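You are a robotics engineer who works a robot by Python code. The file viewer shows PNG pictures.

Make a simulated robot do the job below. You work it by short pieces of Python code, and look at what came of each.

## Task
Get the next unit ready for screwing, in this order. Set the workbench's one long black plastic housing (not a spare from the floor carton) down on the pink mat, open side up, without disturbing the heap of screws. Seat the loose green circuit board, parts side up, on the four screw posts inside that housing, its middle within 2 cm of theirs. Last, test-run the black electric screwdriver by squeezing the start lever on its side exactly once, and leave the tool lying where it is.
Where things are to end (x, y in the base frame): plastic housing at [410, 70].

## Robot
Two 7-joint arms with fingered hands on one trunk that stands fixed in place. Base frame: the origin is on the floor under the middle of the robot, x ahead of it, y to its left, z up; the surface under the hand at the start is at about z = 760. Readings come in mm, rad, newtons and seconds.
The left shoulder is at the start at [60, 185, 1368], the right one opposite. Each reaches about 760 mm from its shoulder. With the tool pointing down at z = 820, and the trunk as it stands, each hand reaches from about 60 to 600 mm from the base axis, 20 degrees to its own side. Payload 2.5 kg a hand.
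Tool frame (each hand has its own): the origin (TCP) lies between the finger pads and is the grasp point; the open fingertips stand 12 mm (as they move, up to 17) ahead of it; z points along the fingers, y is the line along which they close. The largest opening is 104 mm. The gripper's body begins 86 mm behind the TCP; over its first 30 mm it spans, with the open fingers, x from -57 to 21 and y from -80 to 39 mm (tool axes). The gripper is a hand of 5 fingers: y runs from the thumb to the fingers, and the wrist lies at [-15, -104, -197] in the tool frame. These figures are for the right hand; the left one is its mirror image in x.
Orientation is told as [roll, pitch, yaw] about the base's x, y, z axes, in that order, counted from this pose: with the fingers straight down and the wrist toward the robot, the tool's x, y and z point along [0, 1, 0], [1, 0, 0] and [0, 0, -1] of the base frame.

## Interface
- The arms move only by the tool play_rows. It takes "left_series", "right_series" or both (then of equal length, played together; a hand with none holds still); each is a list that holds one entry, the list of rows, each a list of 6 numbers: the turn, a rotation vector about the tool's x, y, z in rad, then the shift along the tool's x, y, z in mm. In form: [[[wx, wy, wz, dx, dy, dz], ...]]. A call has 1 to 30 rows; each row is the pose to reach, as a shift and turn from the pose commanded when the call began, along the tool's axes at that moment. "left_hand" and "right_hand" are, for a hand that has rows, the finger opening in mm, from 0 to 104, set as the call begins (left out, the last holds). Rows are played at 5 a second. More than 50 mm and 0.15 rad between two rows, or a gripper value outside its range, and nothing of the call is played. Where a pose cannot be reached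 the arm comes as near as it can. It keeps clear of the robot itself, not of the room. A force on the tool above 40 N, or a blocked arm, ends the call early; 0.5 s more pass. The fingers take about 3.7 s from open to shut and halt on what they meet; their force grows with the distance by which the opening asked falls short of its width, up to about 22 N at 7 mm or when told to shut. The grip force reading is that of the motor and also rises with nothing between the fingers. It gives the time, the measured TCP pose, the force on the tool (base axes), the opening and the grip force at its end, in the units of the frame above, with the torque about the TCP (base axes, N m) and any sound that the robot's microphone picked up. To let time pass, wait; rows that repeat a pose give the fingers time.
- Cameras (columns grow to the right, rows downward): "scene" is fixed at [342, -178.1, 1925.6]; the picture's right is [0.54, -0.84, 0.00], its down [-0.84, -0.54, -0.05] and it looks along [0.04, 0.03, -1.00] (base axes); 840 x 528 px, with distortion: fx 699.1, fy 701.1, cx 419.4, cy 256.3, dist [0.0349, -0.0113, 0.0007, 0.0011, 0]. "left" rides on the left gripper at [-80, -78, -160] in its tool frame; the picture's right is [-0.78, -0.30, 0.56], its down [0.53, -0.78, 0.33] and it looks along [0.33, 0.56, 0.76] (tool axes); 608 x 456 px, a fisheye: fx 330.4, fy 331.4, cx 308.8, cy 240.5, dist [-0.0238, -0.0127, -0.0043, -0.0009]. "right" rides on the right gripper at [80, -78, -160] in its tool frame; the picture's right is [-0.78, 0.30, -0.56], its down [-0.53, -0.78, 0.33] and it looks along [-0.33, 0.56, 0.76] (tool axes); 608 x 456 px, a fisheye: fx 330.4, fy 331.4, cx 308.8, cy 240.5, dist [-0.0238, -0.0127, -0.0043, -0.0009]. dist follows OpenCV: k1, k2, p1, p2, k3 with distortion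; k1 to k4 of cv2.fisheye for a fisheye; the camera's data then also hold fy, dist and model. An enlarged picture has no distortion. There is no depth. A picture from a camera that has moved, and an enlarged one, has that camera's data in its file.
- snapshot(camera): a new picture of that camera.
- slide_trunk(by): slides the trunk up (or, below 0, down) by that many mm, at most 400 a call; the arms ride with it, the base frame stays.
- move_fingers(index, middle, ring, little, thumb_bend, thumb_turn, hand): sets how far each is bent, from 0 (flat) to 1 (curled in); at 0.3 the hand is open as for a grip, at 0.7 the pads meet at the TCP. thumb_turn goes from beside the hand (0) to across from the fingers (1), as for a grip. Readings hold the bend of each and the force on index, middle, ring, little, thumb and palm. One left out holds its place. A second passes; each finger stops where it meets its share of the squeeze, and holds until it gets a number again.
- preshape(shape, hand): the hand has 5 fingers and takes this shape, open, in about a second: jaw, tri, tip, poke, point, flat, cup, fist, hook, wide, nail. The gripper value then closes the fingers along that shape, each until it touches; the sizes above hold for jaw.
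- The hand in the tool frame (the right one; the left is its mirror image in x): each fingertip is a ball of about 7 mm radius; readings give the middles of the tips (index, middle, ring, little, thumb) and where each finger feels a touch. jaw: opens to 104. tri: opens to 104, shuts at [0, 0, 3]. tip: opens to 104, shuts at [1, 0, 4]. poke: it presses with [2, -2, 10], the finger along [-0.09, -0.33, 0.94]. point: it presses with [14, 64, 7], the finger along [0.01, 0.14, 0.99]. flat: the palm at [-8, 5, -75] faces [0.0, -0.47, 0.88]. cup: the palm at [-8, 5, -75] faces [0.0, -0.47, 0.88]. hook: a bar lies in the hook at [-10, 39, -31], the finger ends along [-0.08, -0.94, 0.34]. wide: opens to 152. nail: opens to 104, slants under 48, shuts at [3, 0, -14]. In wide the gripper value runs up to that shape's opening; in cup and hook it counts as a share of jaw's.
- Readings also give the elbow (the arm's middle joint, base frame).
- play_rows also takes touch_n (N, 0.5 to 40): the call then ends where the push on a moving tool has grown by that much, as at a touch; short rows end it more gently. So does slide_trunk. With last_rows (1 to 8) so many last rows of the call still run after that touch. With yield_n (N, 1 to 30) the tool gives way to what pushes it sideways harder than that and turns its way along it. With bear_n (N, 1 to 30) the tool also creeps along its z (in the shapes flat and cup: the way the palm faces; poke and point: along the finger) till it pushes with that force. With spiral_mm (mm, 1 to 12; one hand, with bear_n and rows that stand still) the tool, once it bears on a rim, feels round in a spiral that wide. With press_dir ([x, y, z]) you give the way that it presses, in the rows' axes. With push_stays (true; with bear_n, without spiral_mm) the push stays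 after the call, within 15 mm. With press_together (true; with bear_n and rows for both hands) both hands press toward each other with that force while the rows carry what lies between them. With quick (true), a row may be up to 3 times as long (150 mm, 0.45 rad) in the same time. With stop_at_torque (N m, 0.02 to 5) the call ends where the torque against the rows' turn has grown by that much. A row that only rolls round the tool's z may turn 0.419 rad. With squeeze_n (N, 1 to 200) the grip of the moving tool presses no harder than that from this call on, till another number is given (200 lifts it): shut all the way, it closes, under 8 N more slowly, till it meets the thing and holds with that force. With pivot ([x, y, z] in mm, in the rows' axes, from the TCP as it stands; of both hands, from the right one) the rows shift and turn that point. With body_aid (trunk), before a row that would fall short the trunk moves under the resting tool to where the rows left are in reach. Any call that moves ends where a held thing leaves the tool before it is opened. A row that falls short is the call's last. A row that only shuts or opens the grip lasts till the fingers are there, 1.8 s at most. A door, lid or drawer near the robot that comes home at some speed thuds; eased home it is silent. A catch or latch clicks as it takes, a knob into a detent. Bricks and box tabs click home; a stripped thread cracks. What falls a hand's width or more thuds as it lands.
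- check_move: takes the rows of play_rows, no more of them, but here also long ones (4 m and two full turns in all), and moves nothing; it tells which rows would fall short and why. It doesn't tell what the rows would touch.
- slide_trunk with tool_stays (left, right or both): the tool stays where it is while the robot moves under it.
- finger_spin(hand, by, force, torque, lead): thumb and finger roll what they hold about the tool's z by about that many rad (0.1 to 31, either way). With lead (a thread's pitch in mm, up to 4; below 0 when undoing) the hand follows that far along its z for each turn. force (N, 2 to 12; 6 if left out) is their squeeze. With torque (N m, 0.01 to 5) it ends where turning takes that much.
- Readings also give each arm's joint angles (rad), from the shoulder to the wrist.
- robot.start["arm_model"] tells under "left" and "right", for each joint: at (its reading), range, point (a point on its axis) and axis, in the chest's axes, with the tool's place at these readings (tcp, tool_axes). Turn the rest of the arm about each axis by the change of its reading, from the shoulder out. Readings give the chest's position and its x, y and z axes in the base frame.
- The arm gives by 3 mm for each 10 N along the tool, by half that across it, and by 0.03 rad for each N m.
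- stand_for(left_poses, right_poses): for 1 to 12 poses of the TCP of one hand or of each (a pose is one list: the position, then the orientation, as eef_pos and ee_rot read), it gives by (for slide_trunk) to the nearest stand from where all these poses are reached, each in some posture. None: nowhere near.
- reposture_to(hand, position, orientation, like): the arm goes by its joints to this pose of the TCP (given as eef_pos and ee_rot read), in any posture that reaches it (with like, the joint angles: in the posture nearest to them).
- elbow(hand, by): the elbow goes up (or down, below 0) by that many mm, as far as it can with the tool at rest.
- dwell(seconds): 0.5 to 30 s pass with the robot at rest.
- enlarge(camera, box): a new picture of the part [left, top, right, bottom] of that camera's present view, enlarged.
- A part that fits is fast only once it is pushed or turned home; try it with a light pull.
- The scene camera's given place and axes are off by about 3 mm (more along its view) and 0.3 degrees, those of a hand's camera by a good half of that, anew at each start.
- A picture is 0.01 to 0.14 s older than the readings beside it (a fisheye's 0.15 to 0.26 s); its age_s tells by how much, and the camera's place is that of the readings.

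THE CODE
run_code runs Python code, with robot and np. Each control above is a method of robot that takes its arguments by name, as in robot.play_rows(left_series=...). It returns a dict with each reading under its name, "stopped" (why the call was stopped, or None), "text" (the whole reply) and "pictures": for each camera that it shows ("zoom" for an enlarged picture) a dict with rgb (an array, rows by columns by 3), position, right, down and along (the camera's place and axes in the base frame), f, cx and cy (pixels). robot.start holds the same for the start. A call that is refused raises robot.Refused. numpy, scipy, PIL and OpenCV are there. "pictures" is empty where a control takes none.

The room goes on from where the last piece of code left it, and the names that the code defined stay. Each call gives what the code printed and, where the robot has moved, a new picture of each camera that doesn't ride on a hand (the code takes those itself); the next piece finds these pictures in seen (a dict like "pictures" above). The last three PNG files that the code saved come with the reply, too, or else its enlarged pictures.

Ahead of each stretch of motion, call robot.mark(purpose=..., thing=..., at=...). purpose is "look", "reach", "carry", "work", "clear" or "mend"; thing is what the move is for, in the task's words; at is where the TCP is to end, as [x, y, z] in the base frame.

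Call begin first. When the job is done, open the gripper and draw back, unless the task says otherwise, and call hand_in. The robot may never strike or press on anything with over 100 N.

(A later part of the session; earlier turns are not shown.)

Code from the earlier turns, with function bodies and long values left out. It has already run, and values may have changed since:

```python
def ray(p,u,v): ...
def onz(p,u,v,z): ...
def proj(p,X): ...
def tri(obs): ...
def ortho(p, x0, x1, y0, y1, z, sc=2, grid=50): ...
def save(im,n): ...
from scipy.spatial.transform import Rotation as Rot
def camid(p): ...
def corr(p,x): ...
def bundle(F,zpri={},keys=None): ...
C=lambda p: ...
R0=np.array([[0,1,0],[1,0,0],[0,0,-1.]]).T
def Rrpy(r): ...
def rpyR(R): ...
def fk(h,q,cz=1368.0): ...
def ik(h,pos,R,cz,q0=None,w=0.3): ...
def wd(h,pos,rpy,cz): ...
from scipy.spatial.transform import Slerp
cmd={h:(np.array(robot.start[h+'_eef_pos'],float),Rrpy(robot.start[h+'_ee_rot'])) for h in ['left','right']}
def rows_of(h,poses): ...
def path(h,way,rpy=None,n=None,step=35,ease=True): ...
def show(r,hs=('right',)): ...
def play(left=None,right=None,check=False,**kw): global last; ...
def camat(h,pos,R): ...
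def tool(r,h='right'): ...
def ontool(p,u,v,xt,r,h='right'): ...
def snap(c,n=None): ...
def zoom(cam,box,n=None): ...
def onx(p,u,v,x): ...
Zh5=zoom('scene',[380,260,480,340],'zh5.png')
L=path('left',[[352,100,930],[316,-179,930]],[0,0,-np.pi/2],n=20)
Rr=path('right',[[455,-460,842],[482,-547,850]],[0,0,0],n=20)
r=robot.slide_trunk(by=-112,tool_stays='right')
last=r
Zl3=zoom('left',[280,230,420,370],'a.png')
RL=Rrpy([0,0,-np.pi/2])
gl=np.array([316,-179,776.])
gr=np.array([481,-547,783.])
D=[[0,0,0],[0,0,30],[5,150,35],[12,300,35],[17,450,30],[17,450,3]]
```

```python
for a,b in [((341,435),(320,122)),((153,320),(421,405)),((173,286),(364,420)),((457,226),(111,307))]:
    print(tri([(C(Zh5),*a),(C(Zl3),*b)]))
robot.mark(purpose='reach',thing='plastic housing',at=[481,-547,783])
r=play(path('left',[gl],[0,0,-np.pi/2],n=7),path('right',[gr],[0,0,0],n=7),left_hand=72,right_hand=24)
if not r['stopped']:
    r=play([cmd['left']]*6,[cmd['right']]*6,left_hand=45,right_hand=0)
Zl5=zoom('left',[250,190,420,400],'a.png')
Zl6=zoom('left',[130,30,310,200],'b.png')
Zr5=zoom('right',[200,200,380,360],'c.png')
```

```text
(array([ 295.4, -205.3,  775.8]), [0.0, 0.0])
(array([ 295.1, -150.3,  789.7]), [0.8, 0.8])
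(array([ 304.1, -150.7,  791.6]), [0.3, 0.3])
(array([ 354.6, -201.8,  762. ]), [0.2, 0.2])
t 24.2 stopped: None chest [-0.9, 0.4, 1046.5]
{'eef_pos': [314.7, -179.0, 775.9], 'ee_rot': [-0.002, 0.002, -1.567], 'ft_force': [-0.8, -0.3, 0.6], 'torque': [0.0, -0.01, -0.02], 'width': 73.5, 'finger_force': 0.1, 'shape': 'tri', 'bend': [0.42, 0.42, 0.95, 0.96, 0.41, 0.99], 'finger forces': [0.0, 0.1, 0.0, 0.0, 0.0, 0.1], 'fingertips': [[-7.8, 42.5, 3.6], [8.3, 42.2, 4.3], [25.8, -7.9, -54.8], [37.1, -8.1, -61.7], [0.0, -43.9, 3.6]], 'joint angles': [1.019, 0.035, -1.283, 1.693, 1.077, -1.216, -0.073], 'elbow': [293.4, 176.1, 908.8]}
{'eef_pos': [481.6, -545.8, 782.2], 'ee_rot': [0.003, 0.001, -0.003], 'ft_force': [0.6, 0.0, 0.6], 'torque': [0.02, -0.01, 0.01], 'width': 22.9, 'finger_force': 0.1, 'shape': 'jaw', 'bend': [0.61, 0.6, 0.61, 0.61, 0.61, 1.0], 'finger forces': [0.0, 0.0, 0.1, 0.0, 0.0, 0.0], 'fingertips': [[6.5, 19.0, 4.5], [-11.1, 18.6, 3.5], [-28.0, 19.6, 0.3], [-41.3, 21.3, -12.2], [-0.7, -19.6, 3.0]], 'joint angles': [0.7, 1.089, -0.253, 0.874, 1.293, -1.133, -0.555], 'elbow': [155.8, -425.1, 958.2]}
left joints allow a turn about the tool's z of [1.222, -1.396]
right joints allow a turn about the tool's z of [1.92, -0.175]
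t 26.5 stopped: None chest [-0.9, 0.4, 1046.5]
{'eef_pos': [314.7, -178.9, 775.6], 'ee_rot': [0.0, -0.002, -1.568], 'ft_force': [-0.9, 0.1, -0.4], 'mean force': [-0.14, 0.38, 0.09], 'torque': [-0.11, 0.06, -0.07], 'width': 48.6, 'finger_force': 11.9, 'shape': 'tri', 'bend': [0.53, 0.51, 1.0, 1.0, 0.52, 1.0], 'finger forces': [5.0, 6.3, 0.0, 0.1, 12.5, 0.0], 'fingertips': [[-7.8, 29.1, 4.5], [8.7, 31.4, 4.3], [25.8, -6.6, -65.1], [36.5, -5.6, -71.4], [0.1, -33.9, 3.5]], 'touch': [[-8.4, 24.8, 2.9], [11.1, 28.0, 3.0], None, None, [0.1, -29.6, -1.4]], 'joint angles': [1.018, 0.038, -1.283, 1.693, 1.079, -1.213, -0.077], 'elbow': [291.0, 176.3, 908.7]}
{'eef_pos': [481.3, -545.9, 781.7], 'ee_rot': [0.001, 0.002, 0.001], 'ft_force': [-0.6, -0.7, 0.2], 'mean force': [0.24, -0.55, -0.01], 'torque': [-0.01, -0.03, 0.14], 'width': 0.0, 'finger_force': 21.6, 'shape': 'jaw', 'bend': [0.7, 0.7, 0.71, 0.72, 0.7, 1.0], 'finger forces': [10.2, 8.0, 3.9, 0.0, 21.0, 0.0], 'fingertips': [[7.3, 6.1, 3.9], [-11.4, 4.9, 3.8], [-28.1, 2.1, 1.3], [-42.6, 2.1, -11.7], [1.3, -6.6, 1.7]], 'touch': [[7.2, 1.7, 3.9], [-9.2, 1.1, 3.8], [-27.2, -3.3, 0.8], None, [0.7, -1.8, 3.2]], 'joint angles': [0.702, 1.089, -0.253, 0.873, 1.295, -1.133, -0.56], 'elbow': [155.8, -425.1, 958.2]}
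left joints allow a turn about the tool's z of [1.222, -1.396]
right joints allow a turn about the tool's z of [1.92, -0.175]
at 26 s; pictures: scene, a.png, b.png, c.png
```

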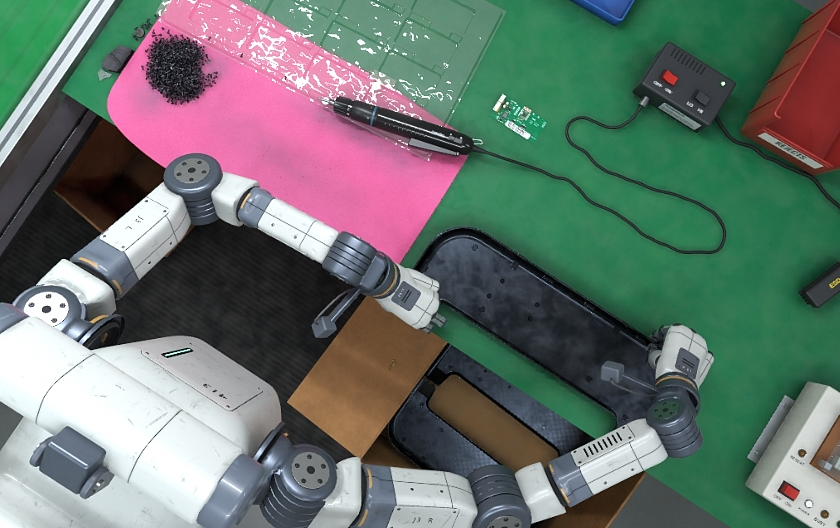

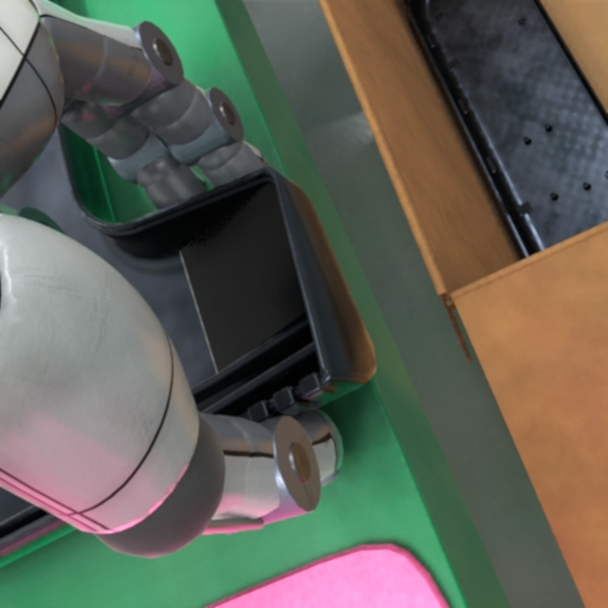

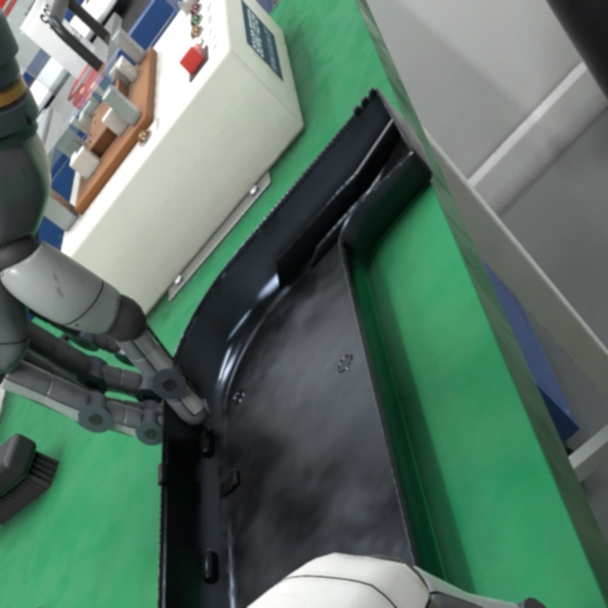

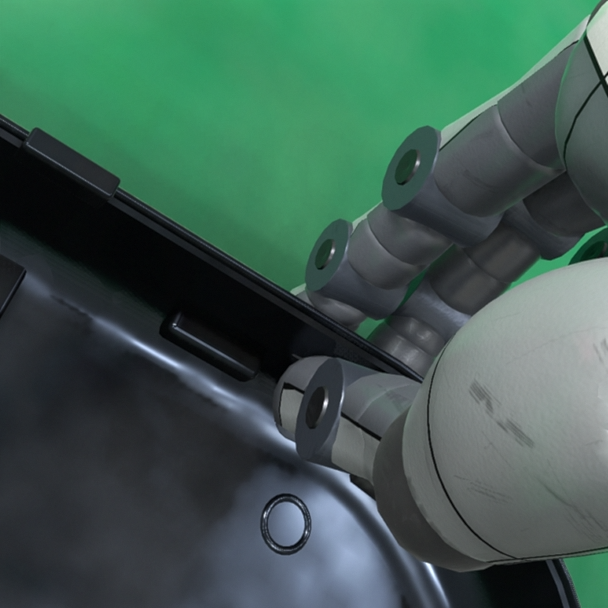

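```python
robot.mark(purpose='carry',thing='plastic housing',at=[498,-97,786])
gl=cmd['left'][0].copy();gr=cmd['right'][0].copy()
L=[cmd['left']]*2+path('left',[gl+[2,4,28]],n=7);Rr=[cmd['right']]*2+path('right',[gr+[2,4,28]],n=7)
r=play(L,Rr,left_hand=38)
Zl7=zoom('left',[130,30,310,200],'b.png')
Zr7=zoom('right',[200,200,380,360],'c.png')
Zh7=zoom('scene',[385,205,705,475],'zh.png')
```

```text
t 28.8 stopped: None chest [-0.8, 0.3, 1046.5]
{'eef_pos': [316.9, -174.8, 804.0], 'ee_rot': [0.0, -0.004, -1.57], 'ft_force': [0.9, 0.2, -1.6], 'torque': [-0.08, 0.0, -0.05], 'width': 45.1, 'finger_force': 21.3, 'shape': 'tri', 'bend': [0.53, 0.51, 1.0, 1.0, 0.55, 1.0], 'finger forces': [10.3, 11.4, 0.0, 0.0, 21.3, 0.0], 'fingertips': [[-9.3, 28.8, 4.0], [8.2, 32.4, 3.3], [25.0, -5.3, -65.0], [36.5, -5.6, -71.4], [0.1, -32.2, 3.7]], 'touch': [[-8.0, 25.2, 3.2], [9.0, 28.1, 3.1], None, None, [0.3, -29.0, -0.6]], 'joint angles': [1.066, 0.038, -1.237, 1.724, 1.126, -1.267, -0.058], 'elbow': [302.1, 175.3, 921.0]}
{'eef_pos': [482.9, -542.8, 808.4], 'ee_rot': [0.001, 0.002, 0.001], 'ft_force': [0.0, -0.5, -1.7], 'torque': [0.05, 0.0, 0.12], 'width': 0.0, 'finger_force': 22.3, 'shape': 'jaw', 'bend': [0.7, 0.7, 0.71, 0.72, 0.7, 1.0], 'finger forces': [10.2, 7.4, 5.4, 0.0, 21.2, 0.1], 'fingertips': [[5.6, 6.2, 4.4], [-11.4, 4.9, 3.8], [-27.5, 1.1, 0.0], [-42.6, 2.1, -11.7], [1.3, -6.6, 1.7]], 'touch': [[5.6, 1.5, 4.1], [-10.1, 1.5, 3.9], [-27.0, -3.0, 1.3], None, [0.9, -1.4, 2.8]], 'joint angles': [0.752, 1.112, -0.26, 0.918, 1.274, -1.196, -0.511], 'elbow': [161.3, -426.6, 969.3]}
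left joints allow a turn about the tool's z of [1.222, -1.745]
right joints allow a turn about the tool's z of [1.92, -0.349]
at 29 s; pictures: scene, b.png, c.png, zh.png
```

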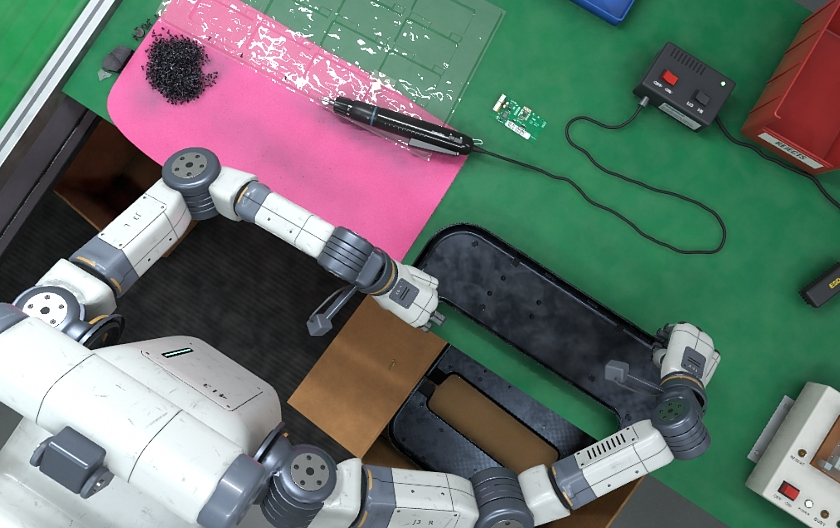

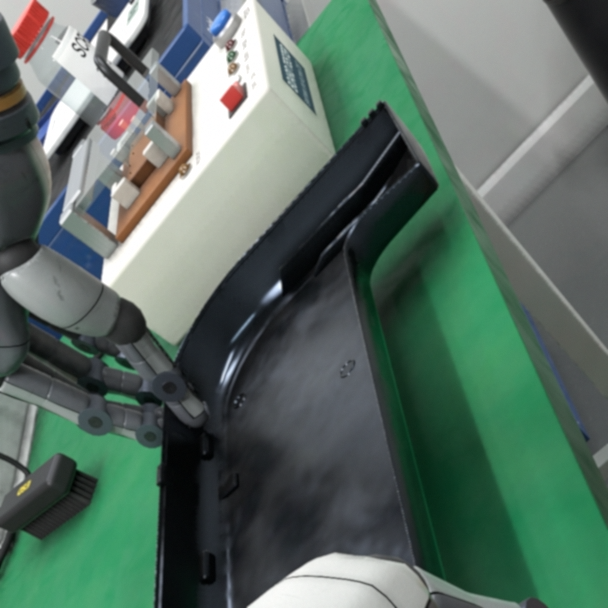

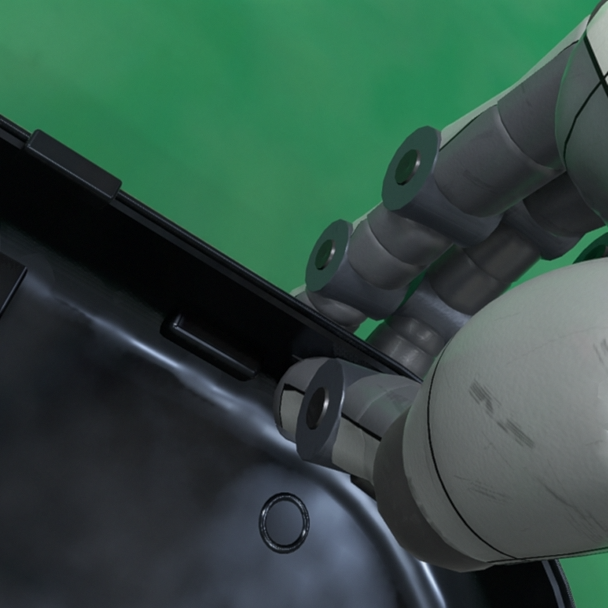

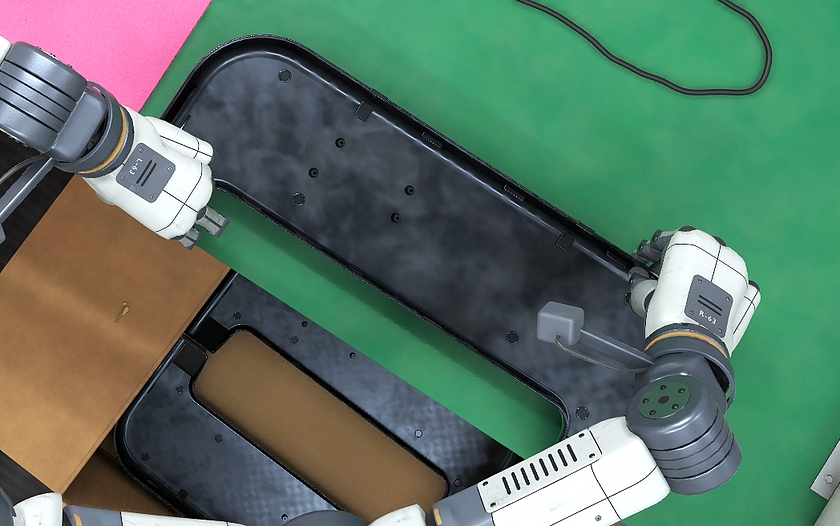

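```python
L=path('left',[gl+[9,225,36],gl+[16,448,24]],n=22);Rr=path('right',[gr+[9,225,36],gr+[16,448,24]],n=22)
r=play(L,Rr)
Zh8=zoom('scene',[120,20,480,300],'zh.png')
save(ortho(C(Zh8),280,620,-220,460,812,2,20),'o.png')
pl=snap('left')
```

```text
t 33.5 stopped: None chest [0.4, 0.4, 1043.8]
{'eef_pos': [331.4, 269.0, 800.4], 'ee_rot': [0.0, -0.006, -1.573], 'ft_force': [-0.2, 0.5, -0.9], 'torque': [-0.09, -0.05, -0.14], 'width': 45.1, 'finger_force': 22.1, 'shape': 'tri', 'bend': [0.53, 0.51, 1.0, 1.0, 0.55, 1.0], 'finger forces': [10.3, 11.1, 0.0, 0.0, 21.7, 0.0], 'fingertips': [[-9.3, 28.8, 4.0], [9.9, 32.2, 3.1], [25.0, -5.3, -65.0], [36.5, -5.6, -71.4], [0.1, -32.2, 3.7]], 'touch': [[-8.2, 25.4, 2.9], [8.4, 28.1, 3.4], None, None, [-0.1, -29.1, 0.1]], 'joint angles': [0.623, 1.454, -0.726, 1.871, 2.077, -1.293, -1.307], 'elbow': [98.3, 452.4, 1013.6]}
{'eef_pos': [496.4, -98.0, 805.2], 'ee_rot': [0.001, 0.002, 0.001], 'ft_force': [0.2, -0.9, -1.7], 'torque': [0.06, 0.02, 0.22], 'width': 0.0, 'finger_force': 21.9, 'shape': 'jaw', 'bend': [0.7, 0.7, 0.71, 0.72, 0.7, 1.0], 'finger forces': [9.2, 5.8, 7.2, 0.0, 21.1, 0.1], 'fingertips': [[6.0, 5.3, 4.1], [-12.5, 4.9, 3.4], [-29.3, 0.4, -0.1], [-42.6, 2.1, -11.7], [-0.6, -7.2, 3.0]], 'touch': [[5.8, 1.4, 4.2], [-10.5, 0.1, 4.3], [-28.9, -3.8, -0.4], None, [-0.6, -2.5, 3.0]], 'joint angles': [0.827, 0.487, -0.771, 1.888, 0.478, -1.662, 0.826], 'elbow': [249.6, -300.8, 887.3]}
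left joints allow a turn about the tool's z of [2.443, -0.873]
right joints allow a turn about the tool's z of [2.269, -2.443]
at 34 s; pictures: scene, zh.png, o.png, left.png
```

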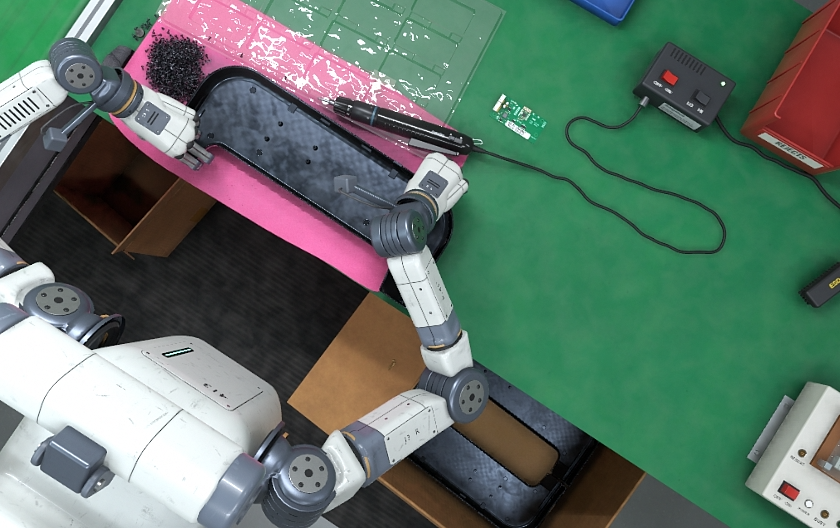

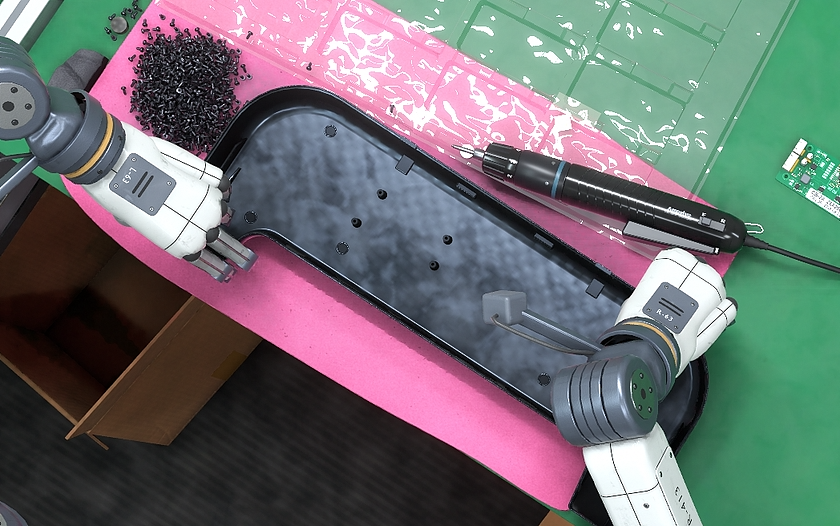

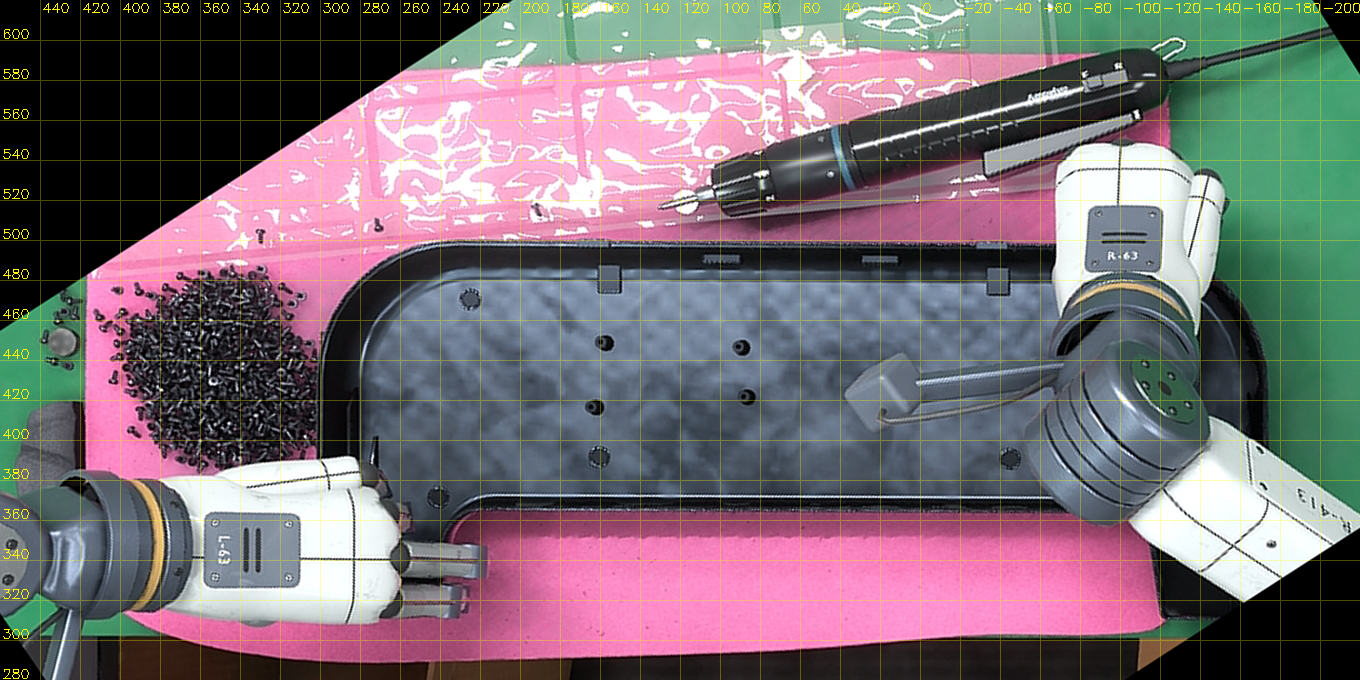

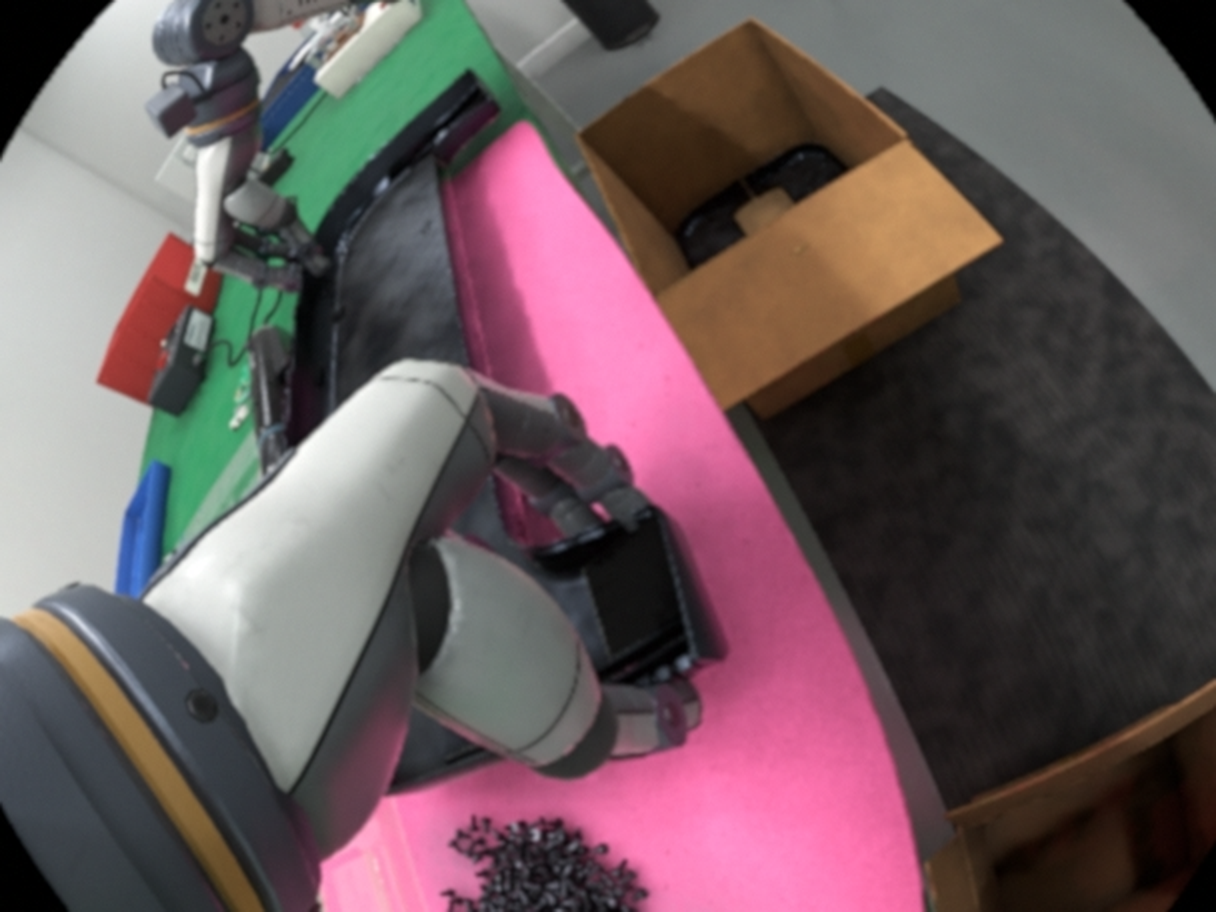

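```python
L=path('left',[gl+[16.5,447.5,1.0]],n=8);Rr=path('right',[gr+[16.5,447.5,1.0]],n=8)
r=play(L,Rr,touch_n=4)
pl=snap('left')
Zh8=zoom('scene',[120,20,480,300],'zh.png')
```

```text
t 35.4 stopped: None chest [0.1, 0.4, 1043.9]
{'eef_pos': [331.1, 269.0, 777.4], 'ee_rot': [-0.001, -0.012, -1.575], 'ft_force': [-0.7, 1.2, 1.2], 'torque': [-0.29, 0.03, -0.15], 'width': 45.1, 'finger_force': 22.0, 'shape': 'tri', 'bend': [0.53, 0.51, 1.0, 1.0, 0.55, 1.0], 'finger forces': [10.2, 11.5, 0.0, 0.0, 23.7, 0.1], 'fingertips': [[-9.3, 28.8, 4.0], [7.8, 32.1, 3.4], [25.0, -5.3, -65.0], [36.5, -5.6, -71.4], [0.1, -32.2, 3.7]], 'touch': [[-7.7, 25.9, 3.3], [9.7, 28.3, 2.7], None, None, [-0.3, -30.0, -1.8]], 'joint angles': [0.581, 1.429, -0.75, 1.847, 2.058, -1.248, -1.351], 'elbow': [99.6, 450.0, 1014.1]}
{'eef_pos': [497.6, -99.1, 784.8], 'ee_rot': [0.003, 0.002, 0.003], 'ft_force': [-0.1, -0.2, 2.1], 'torque': [0.07, 0.05, 0.17], 'width': 0.0, 'finger_force': 22.0, 'shape': 'jaw', 'bend': [0.7, 0.7, 0.72, 0.72, 0.7, 1.0], 'finger forces': [8.9, 5.4, 8.6, 0.1, 22.5, 0.0], 'fingertips': [[4.9, 4.3, 3.7], [-12.3, 4.3, 4.5], [-29.3, 0.4, -0.1], [-42.6, 2.1, -11.7], [-0.8, -8.4, 3.7]], 'touch': [[4.8, 0.2, 3.3], [-11.2, 0.2, 3.3], [-28.2, -4.0, -1.6], None, [-1.5, -2.3, 3.7]], 'joint angles': [0.778, 0.497, -0.787, 1.873, 0.447, -1.599, 0.827], 'elbow': [241.5, -299.3, 879.9]}
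left joints allow a turn about the tool's z of [2.443, -0.873]
right joints allow a turn about the tool's z of [0.698, -2.443]
at 36 s; pictures: scene, left.png, zh.png
```

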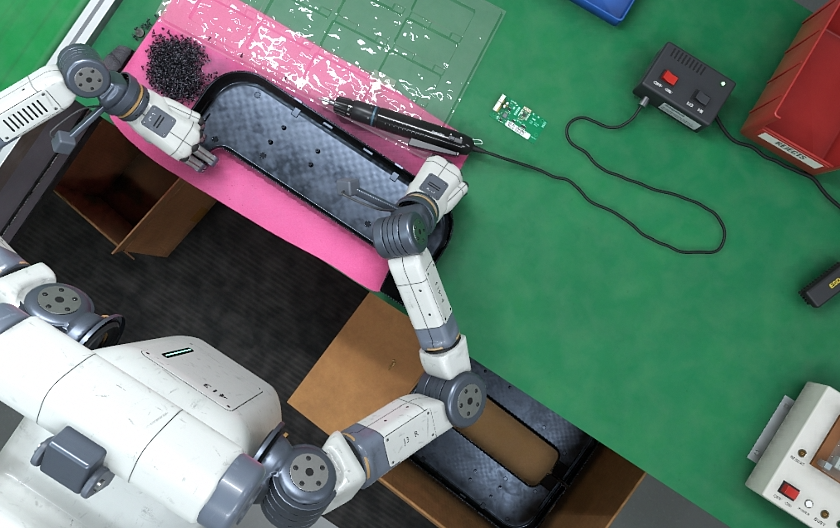

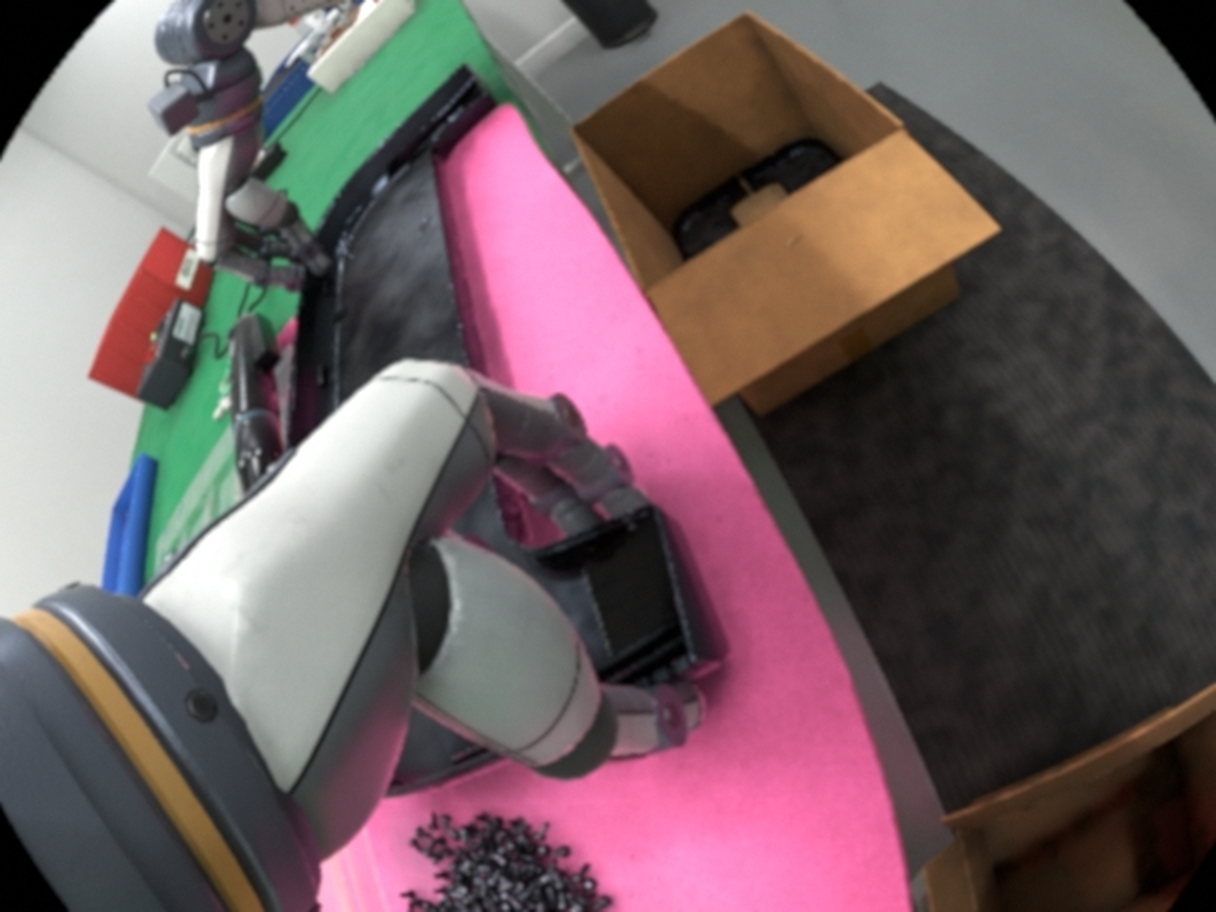

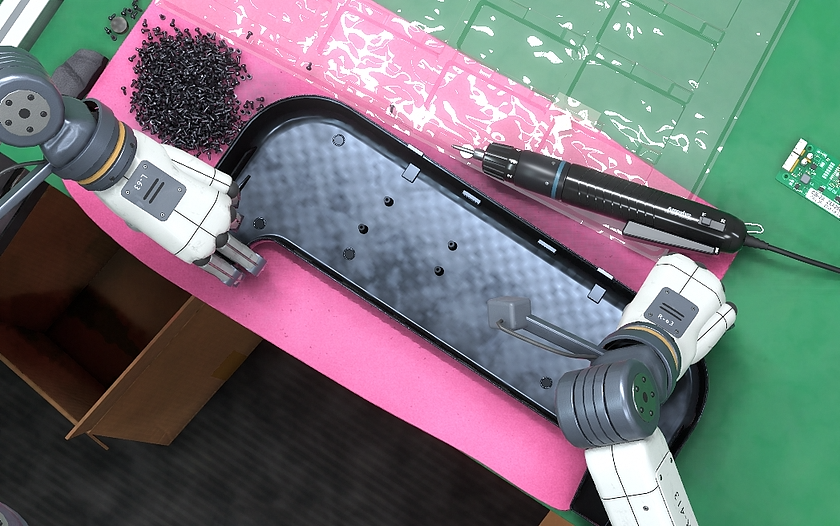

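```python
for pos,rpy in [([350,345,860],[0,-.2,-1.1]),([360,345,860],[0,-.2,-.9]),([370,350,860],[0,-.25,-.8]),([380,350,860],[0,-.25,-.7])]:
    R=Rrpy(rpy);c=camat('left',pos,R)
    q,e,er=ik('left',np.array(pos,float),R,1044.,last['left_joint angles'])
    print(pos,rpy,c['position'].round(0),proj(c,[[434,128,775],[434,173,775],[434,83,775],[356,208,940],[550,-40,790]]).round(0).tolist(),q.round(2),fk('left',q,1044)[2][3].round(0))
l0=cmd['left'][0];r0=cmd['right'][0]
def path2(h,way,rpy,n,t0=0.0,t1=1.0):
    # like path, but the turn happens only between shares t0 and t1 of the way
    ps=path(h,way,None,n=n);t=np.arange(1,n+1)/n;t=t*t*(3-2*t)
    sl=Slerp([0,1],Rot.from_matrix([cmd[h][1],Rrpy(rpy)]))
    return [(p,sl(float(np.clip((a-t0)/(t1-t0),0,1))).as_matrix()) for (p,_),a in zip(ps,t)]
L=path2('left',[l0+[0,0,20],l0+[0,1,42],[345,305,850],[370,350,862]],[0,-.25,-.8],16,0.3)
Rr=path2('right',[r0+[0,0,20],r0+[3,-1,42],[560,-122,858],[630,-146,852],[677,-160,815]],[0,-.02,0],16,0.3)
play(L,Rr,check=True)
play(right=[([677,-160,815],R0),([678,-160,765],R0)],check=True)
```

```text
[350, 345, 860] [0, -0.2, -1.1] [ 230.  405. 1001.] [[335.0, 162.0], [329.0, 190.0], [340.0, 138.0], [277.0, 70.0], [289.0, 108.0]] [ 0.72  1.77 -0.91  1.71  2.55 -1.11 -1.42] [  44.  453. 1081.]
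[360, 345, 860] [0, -0.2, -0.9] [ 230.  380. 1001.] [[374.0, 143.0], [364.0, 172.0], [382.0, 117.0], [317.0, 48.0], [334.0, 77.0]] [ 0.76  1.84 -0.98  1.81  2.54 -0.9  -1.27] [  30.  450. 1092.]
[370, 350, 860] [0, -0.25, -0.8] [232. 377. 996.] [[405.0, 140.0], [393.0, 169.0], [415.0, 115.0], [350.0, 37.0], [368.0, 71.0]] [ 0.78  1.86 -1.04  1.82  2.6  -0.8  -1.28] [  25.  449. 1093.]
[380, 350, 860] [0, -0.25, -0.7] [240. 363. 996.] [[430.0, 135.0], [416.0, 165.0], [442.0, 109.0], [379.0, 28.0], [396.0, 59.0]] [ 0.77  1.87 -1.03  1.86  2.55 -0.7  -1.16] [  24.  448. 1095.]
every row is in reach
left fingertips at the last pose, as now bent (base frame): [[384.0, 323.0, 865.0], [399.0, 333.0, 866.0], [373.0, 382.0, 923.0], [381.0, 392.0, 929.0], [348.0, 372.0, 850.0]]
right fingertips at the last pose, as now bent (base frame): [[682.0, -155.0, 810.0], [682.0, -172.0, 810.0], [679.0, -188.0, 815.0], [679.0, -203.0, 826.0], [670.0, -161.0, 811.0]]
every row is in reach
right fingertips at the last pose, as now bent (base frame): [[683.0, -155.0, 760.0], [683.0, -172.0, 760.0], [680.0, -188.0, 765.0], [680.0, -203.0, 776.0], [671.0, -161.0, 761.0]]
at 39 s; pictures: scene
```

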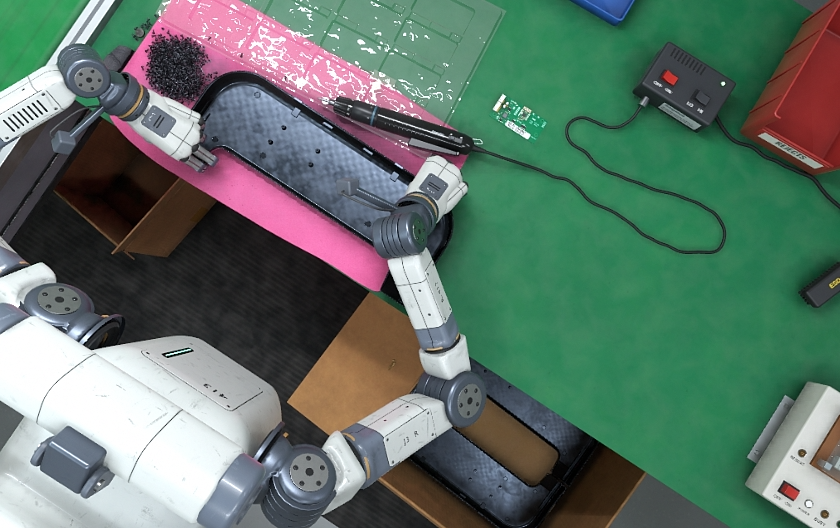

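```python
robot.mark(purpose='clear',thing='plastic housing',at=[500,-100,826])
r=play([cmd['left']]*3,[cmd['right']]*3,left_hand=72,right_hand=22)
if r['left_finger_force']<1 and r['right_finger_force']<1 and r['left_width']>62 and r['right_width']>12:
    robot.mark(purpose='reach',thing='green circuit board',at=[677,-160,815])
    L=path2('left',[l0+[0,0,20],l0+[0,1,42],[343,303,850],[360,345,862]],[0,-.2,-.9],16,0.3)
    Rr=path2('right',[r0+[0,0,20],r0+[3,-1,42],[560,-122,858],[630,-146,852],[677,-160,815]],[0,0,0],16,0.3)
    r=play(L,Rr)
    r=robot.preshape(shape='nail',hand='right');show(r);last=r
pl=snap('left');pr=snap('right')
Zh9=zoom('scene',[170,50,480,310],'zh.png')
```

```text
t 40.6 stopped: None chest [0.2, 0.3, 1043.8]
{'eef_pos': [331.2, 269.2, 777.3], 'ee_rot': [-0.001, -0.004, -1.573], 'ft_force': [-0.2, 0.3, -0.3], 'mean force': [-0.13, 0.09, -0.04], 'torque': [-0.02, 0.01, 0.0], 'width': 73.9, 'finger_force': 0.1, 'shape': 'tri', 'bend': [0.42, 0.42, 0.95, 0.97, 0.41, 0.99], 'finger forces': [0.1, 0.1, 0.0, 0.1, 0.1, 0.1], 'fingertips': [[-9.5, 42.8, 4.1], [8.0, 43.4, 4.1], [25.1, -7.4, -56.0], [35.8, -8.3, -63.5], [0.4, -44.0, 3.3]], 'joint angles': [0.583, 1.431, -0.752, 1.854, 2.047, -1.244, -1.337], 'elbow': [101.4, 453.4, 1010.0]}
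{'eef_pos': [497.1, -99.2, 782.5], 'ee_rot': [0.001, 0.001, -0.004], 'ft_force': [-0.7, 0.1, 0.2], 'mean force': [-0.14, -0.2, 0.53], 'torque': [-0.02, 0.02, 0.02], 'width': 23.1, 'finger_force': 0.0, 'shape': 'jaw', 'bend': [0.61, 0.62, 0.62, 0.61, 0.61, 1.0], 'finger forces': [0.0, 0.0, 0.0, 0.1, 0.0, 0.1], 'fingertips': [[6.0, 17.9, 4.8], [-12.1, 18.0, 4.2], [-27.0, 18.4, 0.8], [-42.6, 20.9, -12.0], [-0.4, -18.6, 3.7]], 'joint angles': [0.777, 0.494, -0.791, 1.871, 0.44, -1.599, 0.833], 'elbow': [241.4, -301.5, 878.8]}
left joints allow a turn about the tool's z of [2.443, -0.873]
right joints allow a turn about the tool's z of [0.698, -2.443]
t 44.2 stopped: None chest [0.2, 0.3, 1043.8]
{'eef_pos': [359.9, 345.1, 862.2], 'ee_rot': [-0.002, -0.205, -0.901], 'ft_force': [-0.6, -0.8, -0.4], 'torque': [0.03, -0.03, -0.01], 'width': 73.9, 'finger_force': 0.0, 'shape': 'tri', 'bend': [0.42, 0.42, 0.95, 0.96, 0.41, 0.99], 'finger forces': [0.0, 0.0, 0.1, 0.1, 0.0, 0.0], 'fingertips': [[-9.5, 42.8, 4.1], [8.0, 43.4, 4.1], [24.7, -7.6, -55.9], [37.0, -8.3, -62.1], [0.4, -44.0, 3.3]], 'joint angles': [0.66, 1.855, -0.906, 1.805, 2.595, -0.892, -1.311], 'elbow': [33.1, 449.3, 1098.8]}
{'eef_pos': [675.7, -162.0, 814.4], 'ee_rot': [0.001, 0.003, -0.002], 'ft_force': [-0.7, -0.9, -0.4], 'torque': [-0.03, -0.01, 0.01], 'width': 22.7, 'finger_force': 0.2, 'shape': 'jaw', 'bend': [0.61, 0.62, 0.62, 0.61, 0.61, 1.0], 'finger forces': [0.0, 0.0, 0.1, 0.1, 0.0, 0.0], 'fingertips': [[6.0, 17.9, 4.8], [-12.1, 18.0, 4.2], [-27.0, 18.4, 0.8], [-42.6, 20.9, -12.0], [-0.4, -18.6, 3.7]], 'joint angles': [1.26, 0.197, -0.702, 0.667, 0.576, -1.14, 0.269], 'elbow': [318.9, -226.4, 979.9]}
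left joints allow a turn about the tool's z of [2.443, 0.0]
right joints allow a turn about the tool's z of [0.524, -0.349]
t 45.1 stopped: None chest [0.2, 0.3, 1043.8]
{'eef_pos': [675.7, -161.8, 814.3], 'ee_rot': [-0.001, 0.001, -0.004], 'ft_force': [-0.1, -0.4, 0.2], 'torque': [0.03, 0.0, -0.01], 'width': 97.9, 'finger_force': 0.0, 'shape': 'nail', 'bend': [0.31, 0.91, 0.93, 0.93, 0.33, 0.97], 'finger forces': [0.1, 0.0, 0.1, 0.1, 0.0, 0.0], 'fingertips': [[0.1, 57.8, 2.3], [-9.2, -2.8, -44.4], [-25.2, -7.7, -52.5], [-36.3, -8.4, -56.5], [-0.7, -58.9, 2.0]], 'joint angles': [1.258, 0.197, -0.702, 0.672, 0.574, -1.14, 0.271], 'elbow': [320.6, -227.4, 973.5]}
at 46 s; pictures: scene, left.png, right.png, zh.png
```

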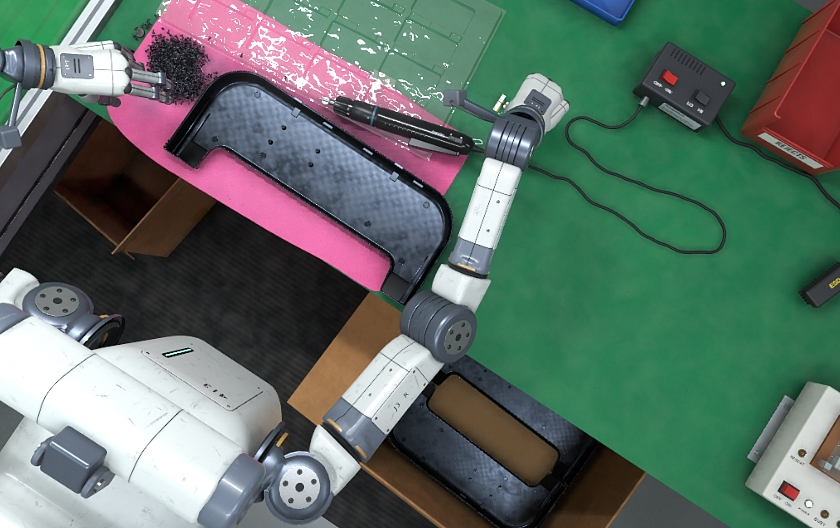

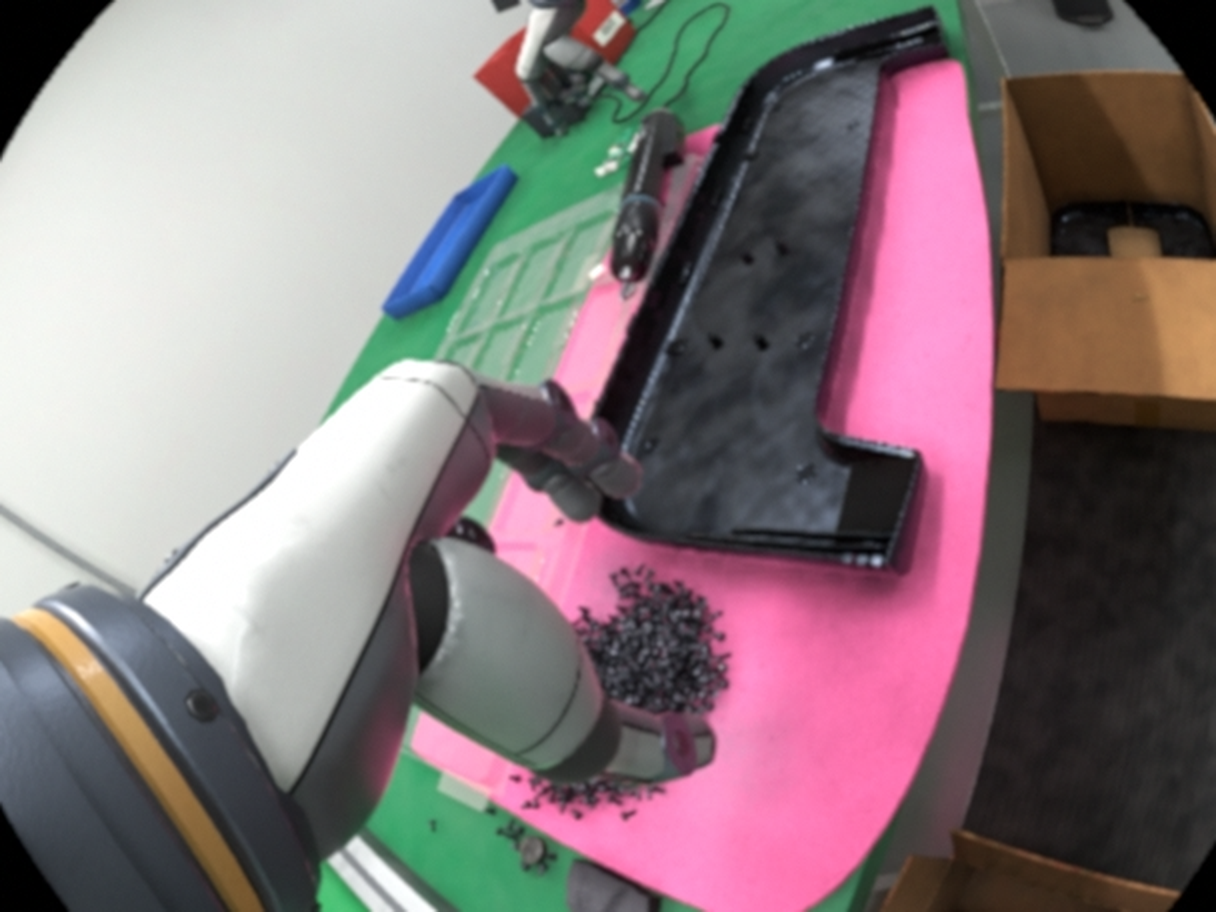

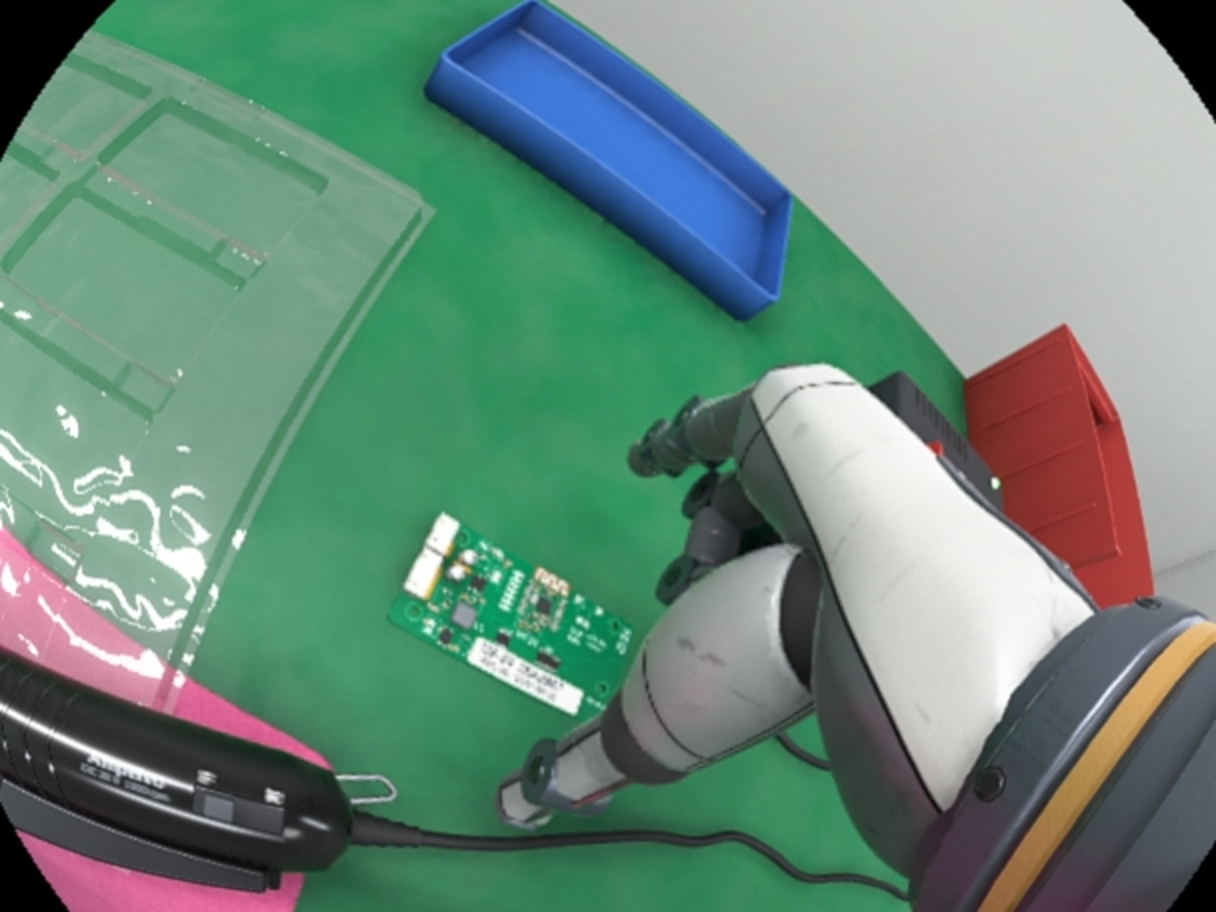

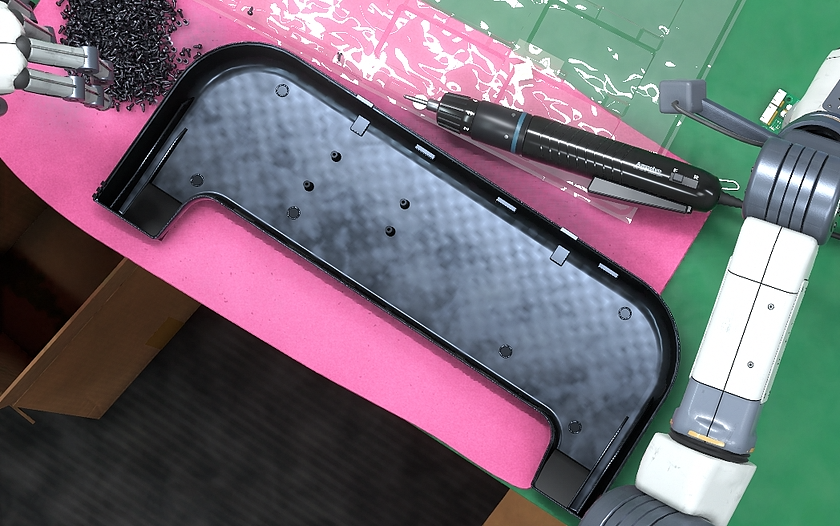

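```python
Zb4=zoom('right',[185,240,325,370],'a.png')
Zp1=zoom('scene',[255,112,345,182],'b.png')
Zp2=zoom('left',[330,105,420,195],'c.png')
print('housing', onz(C(Zh9),94,198,792).round(1),onz(C(Zh9),583,520,792).round(1),onz(C(Zh9),450,157,792).round(1))
```

```text
housing [314.4 300.4 792. ] [ 310.7 -171.4  792. ] [497.9  77.6 792. ]
at 46 s; pictures: a.png, b.png, c.png
```

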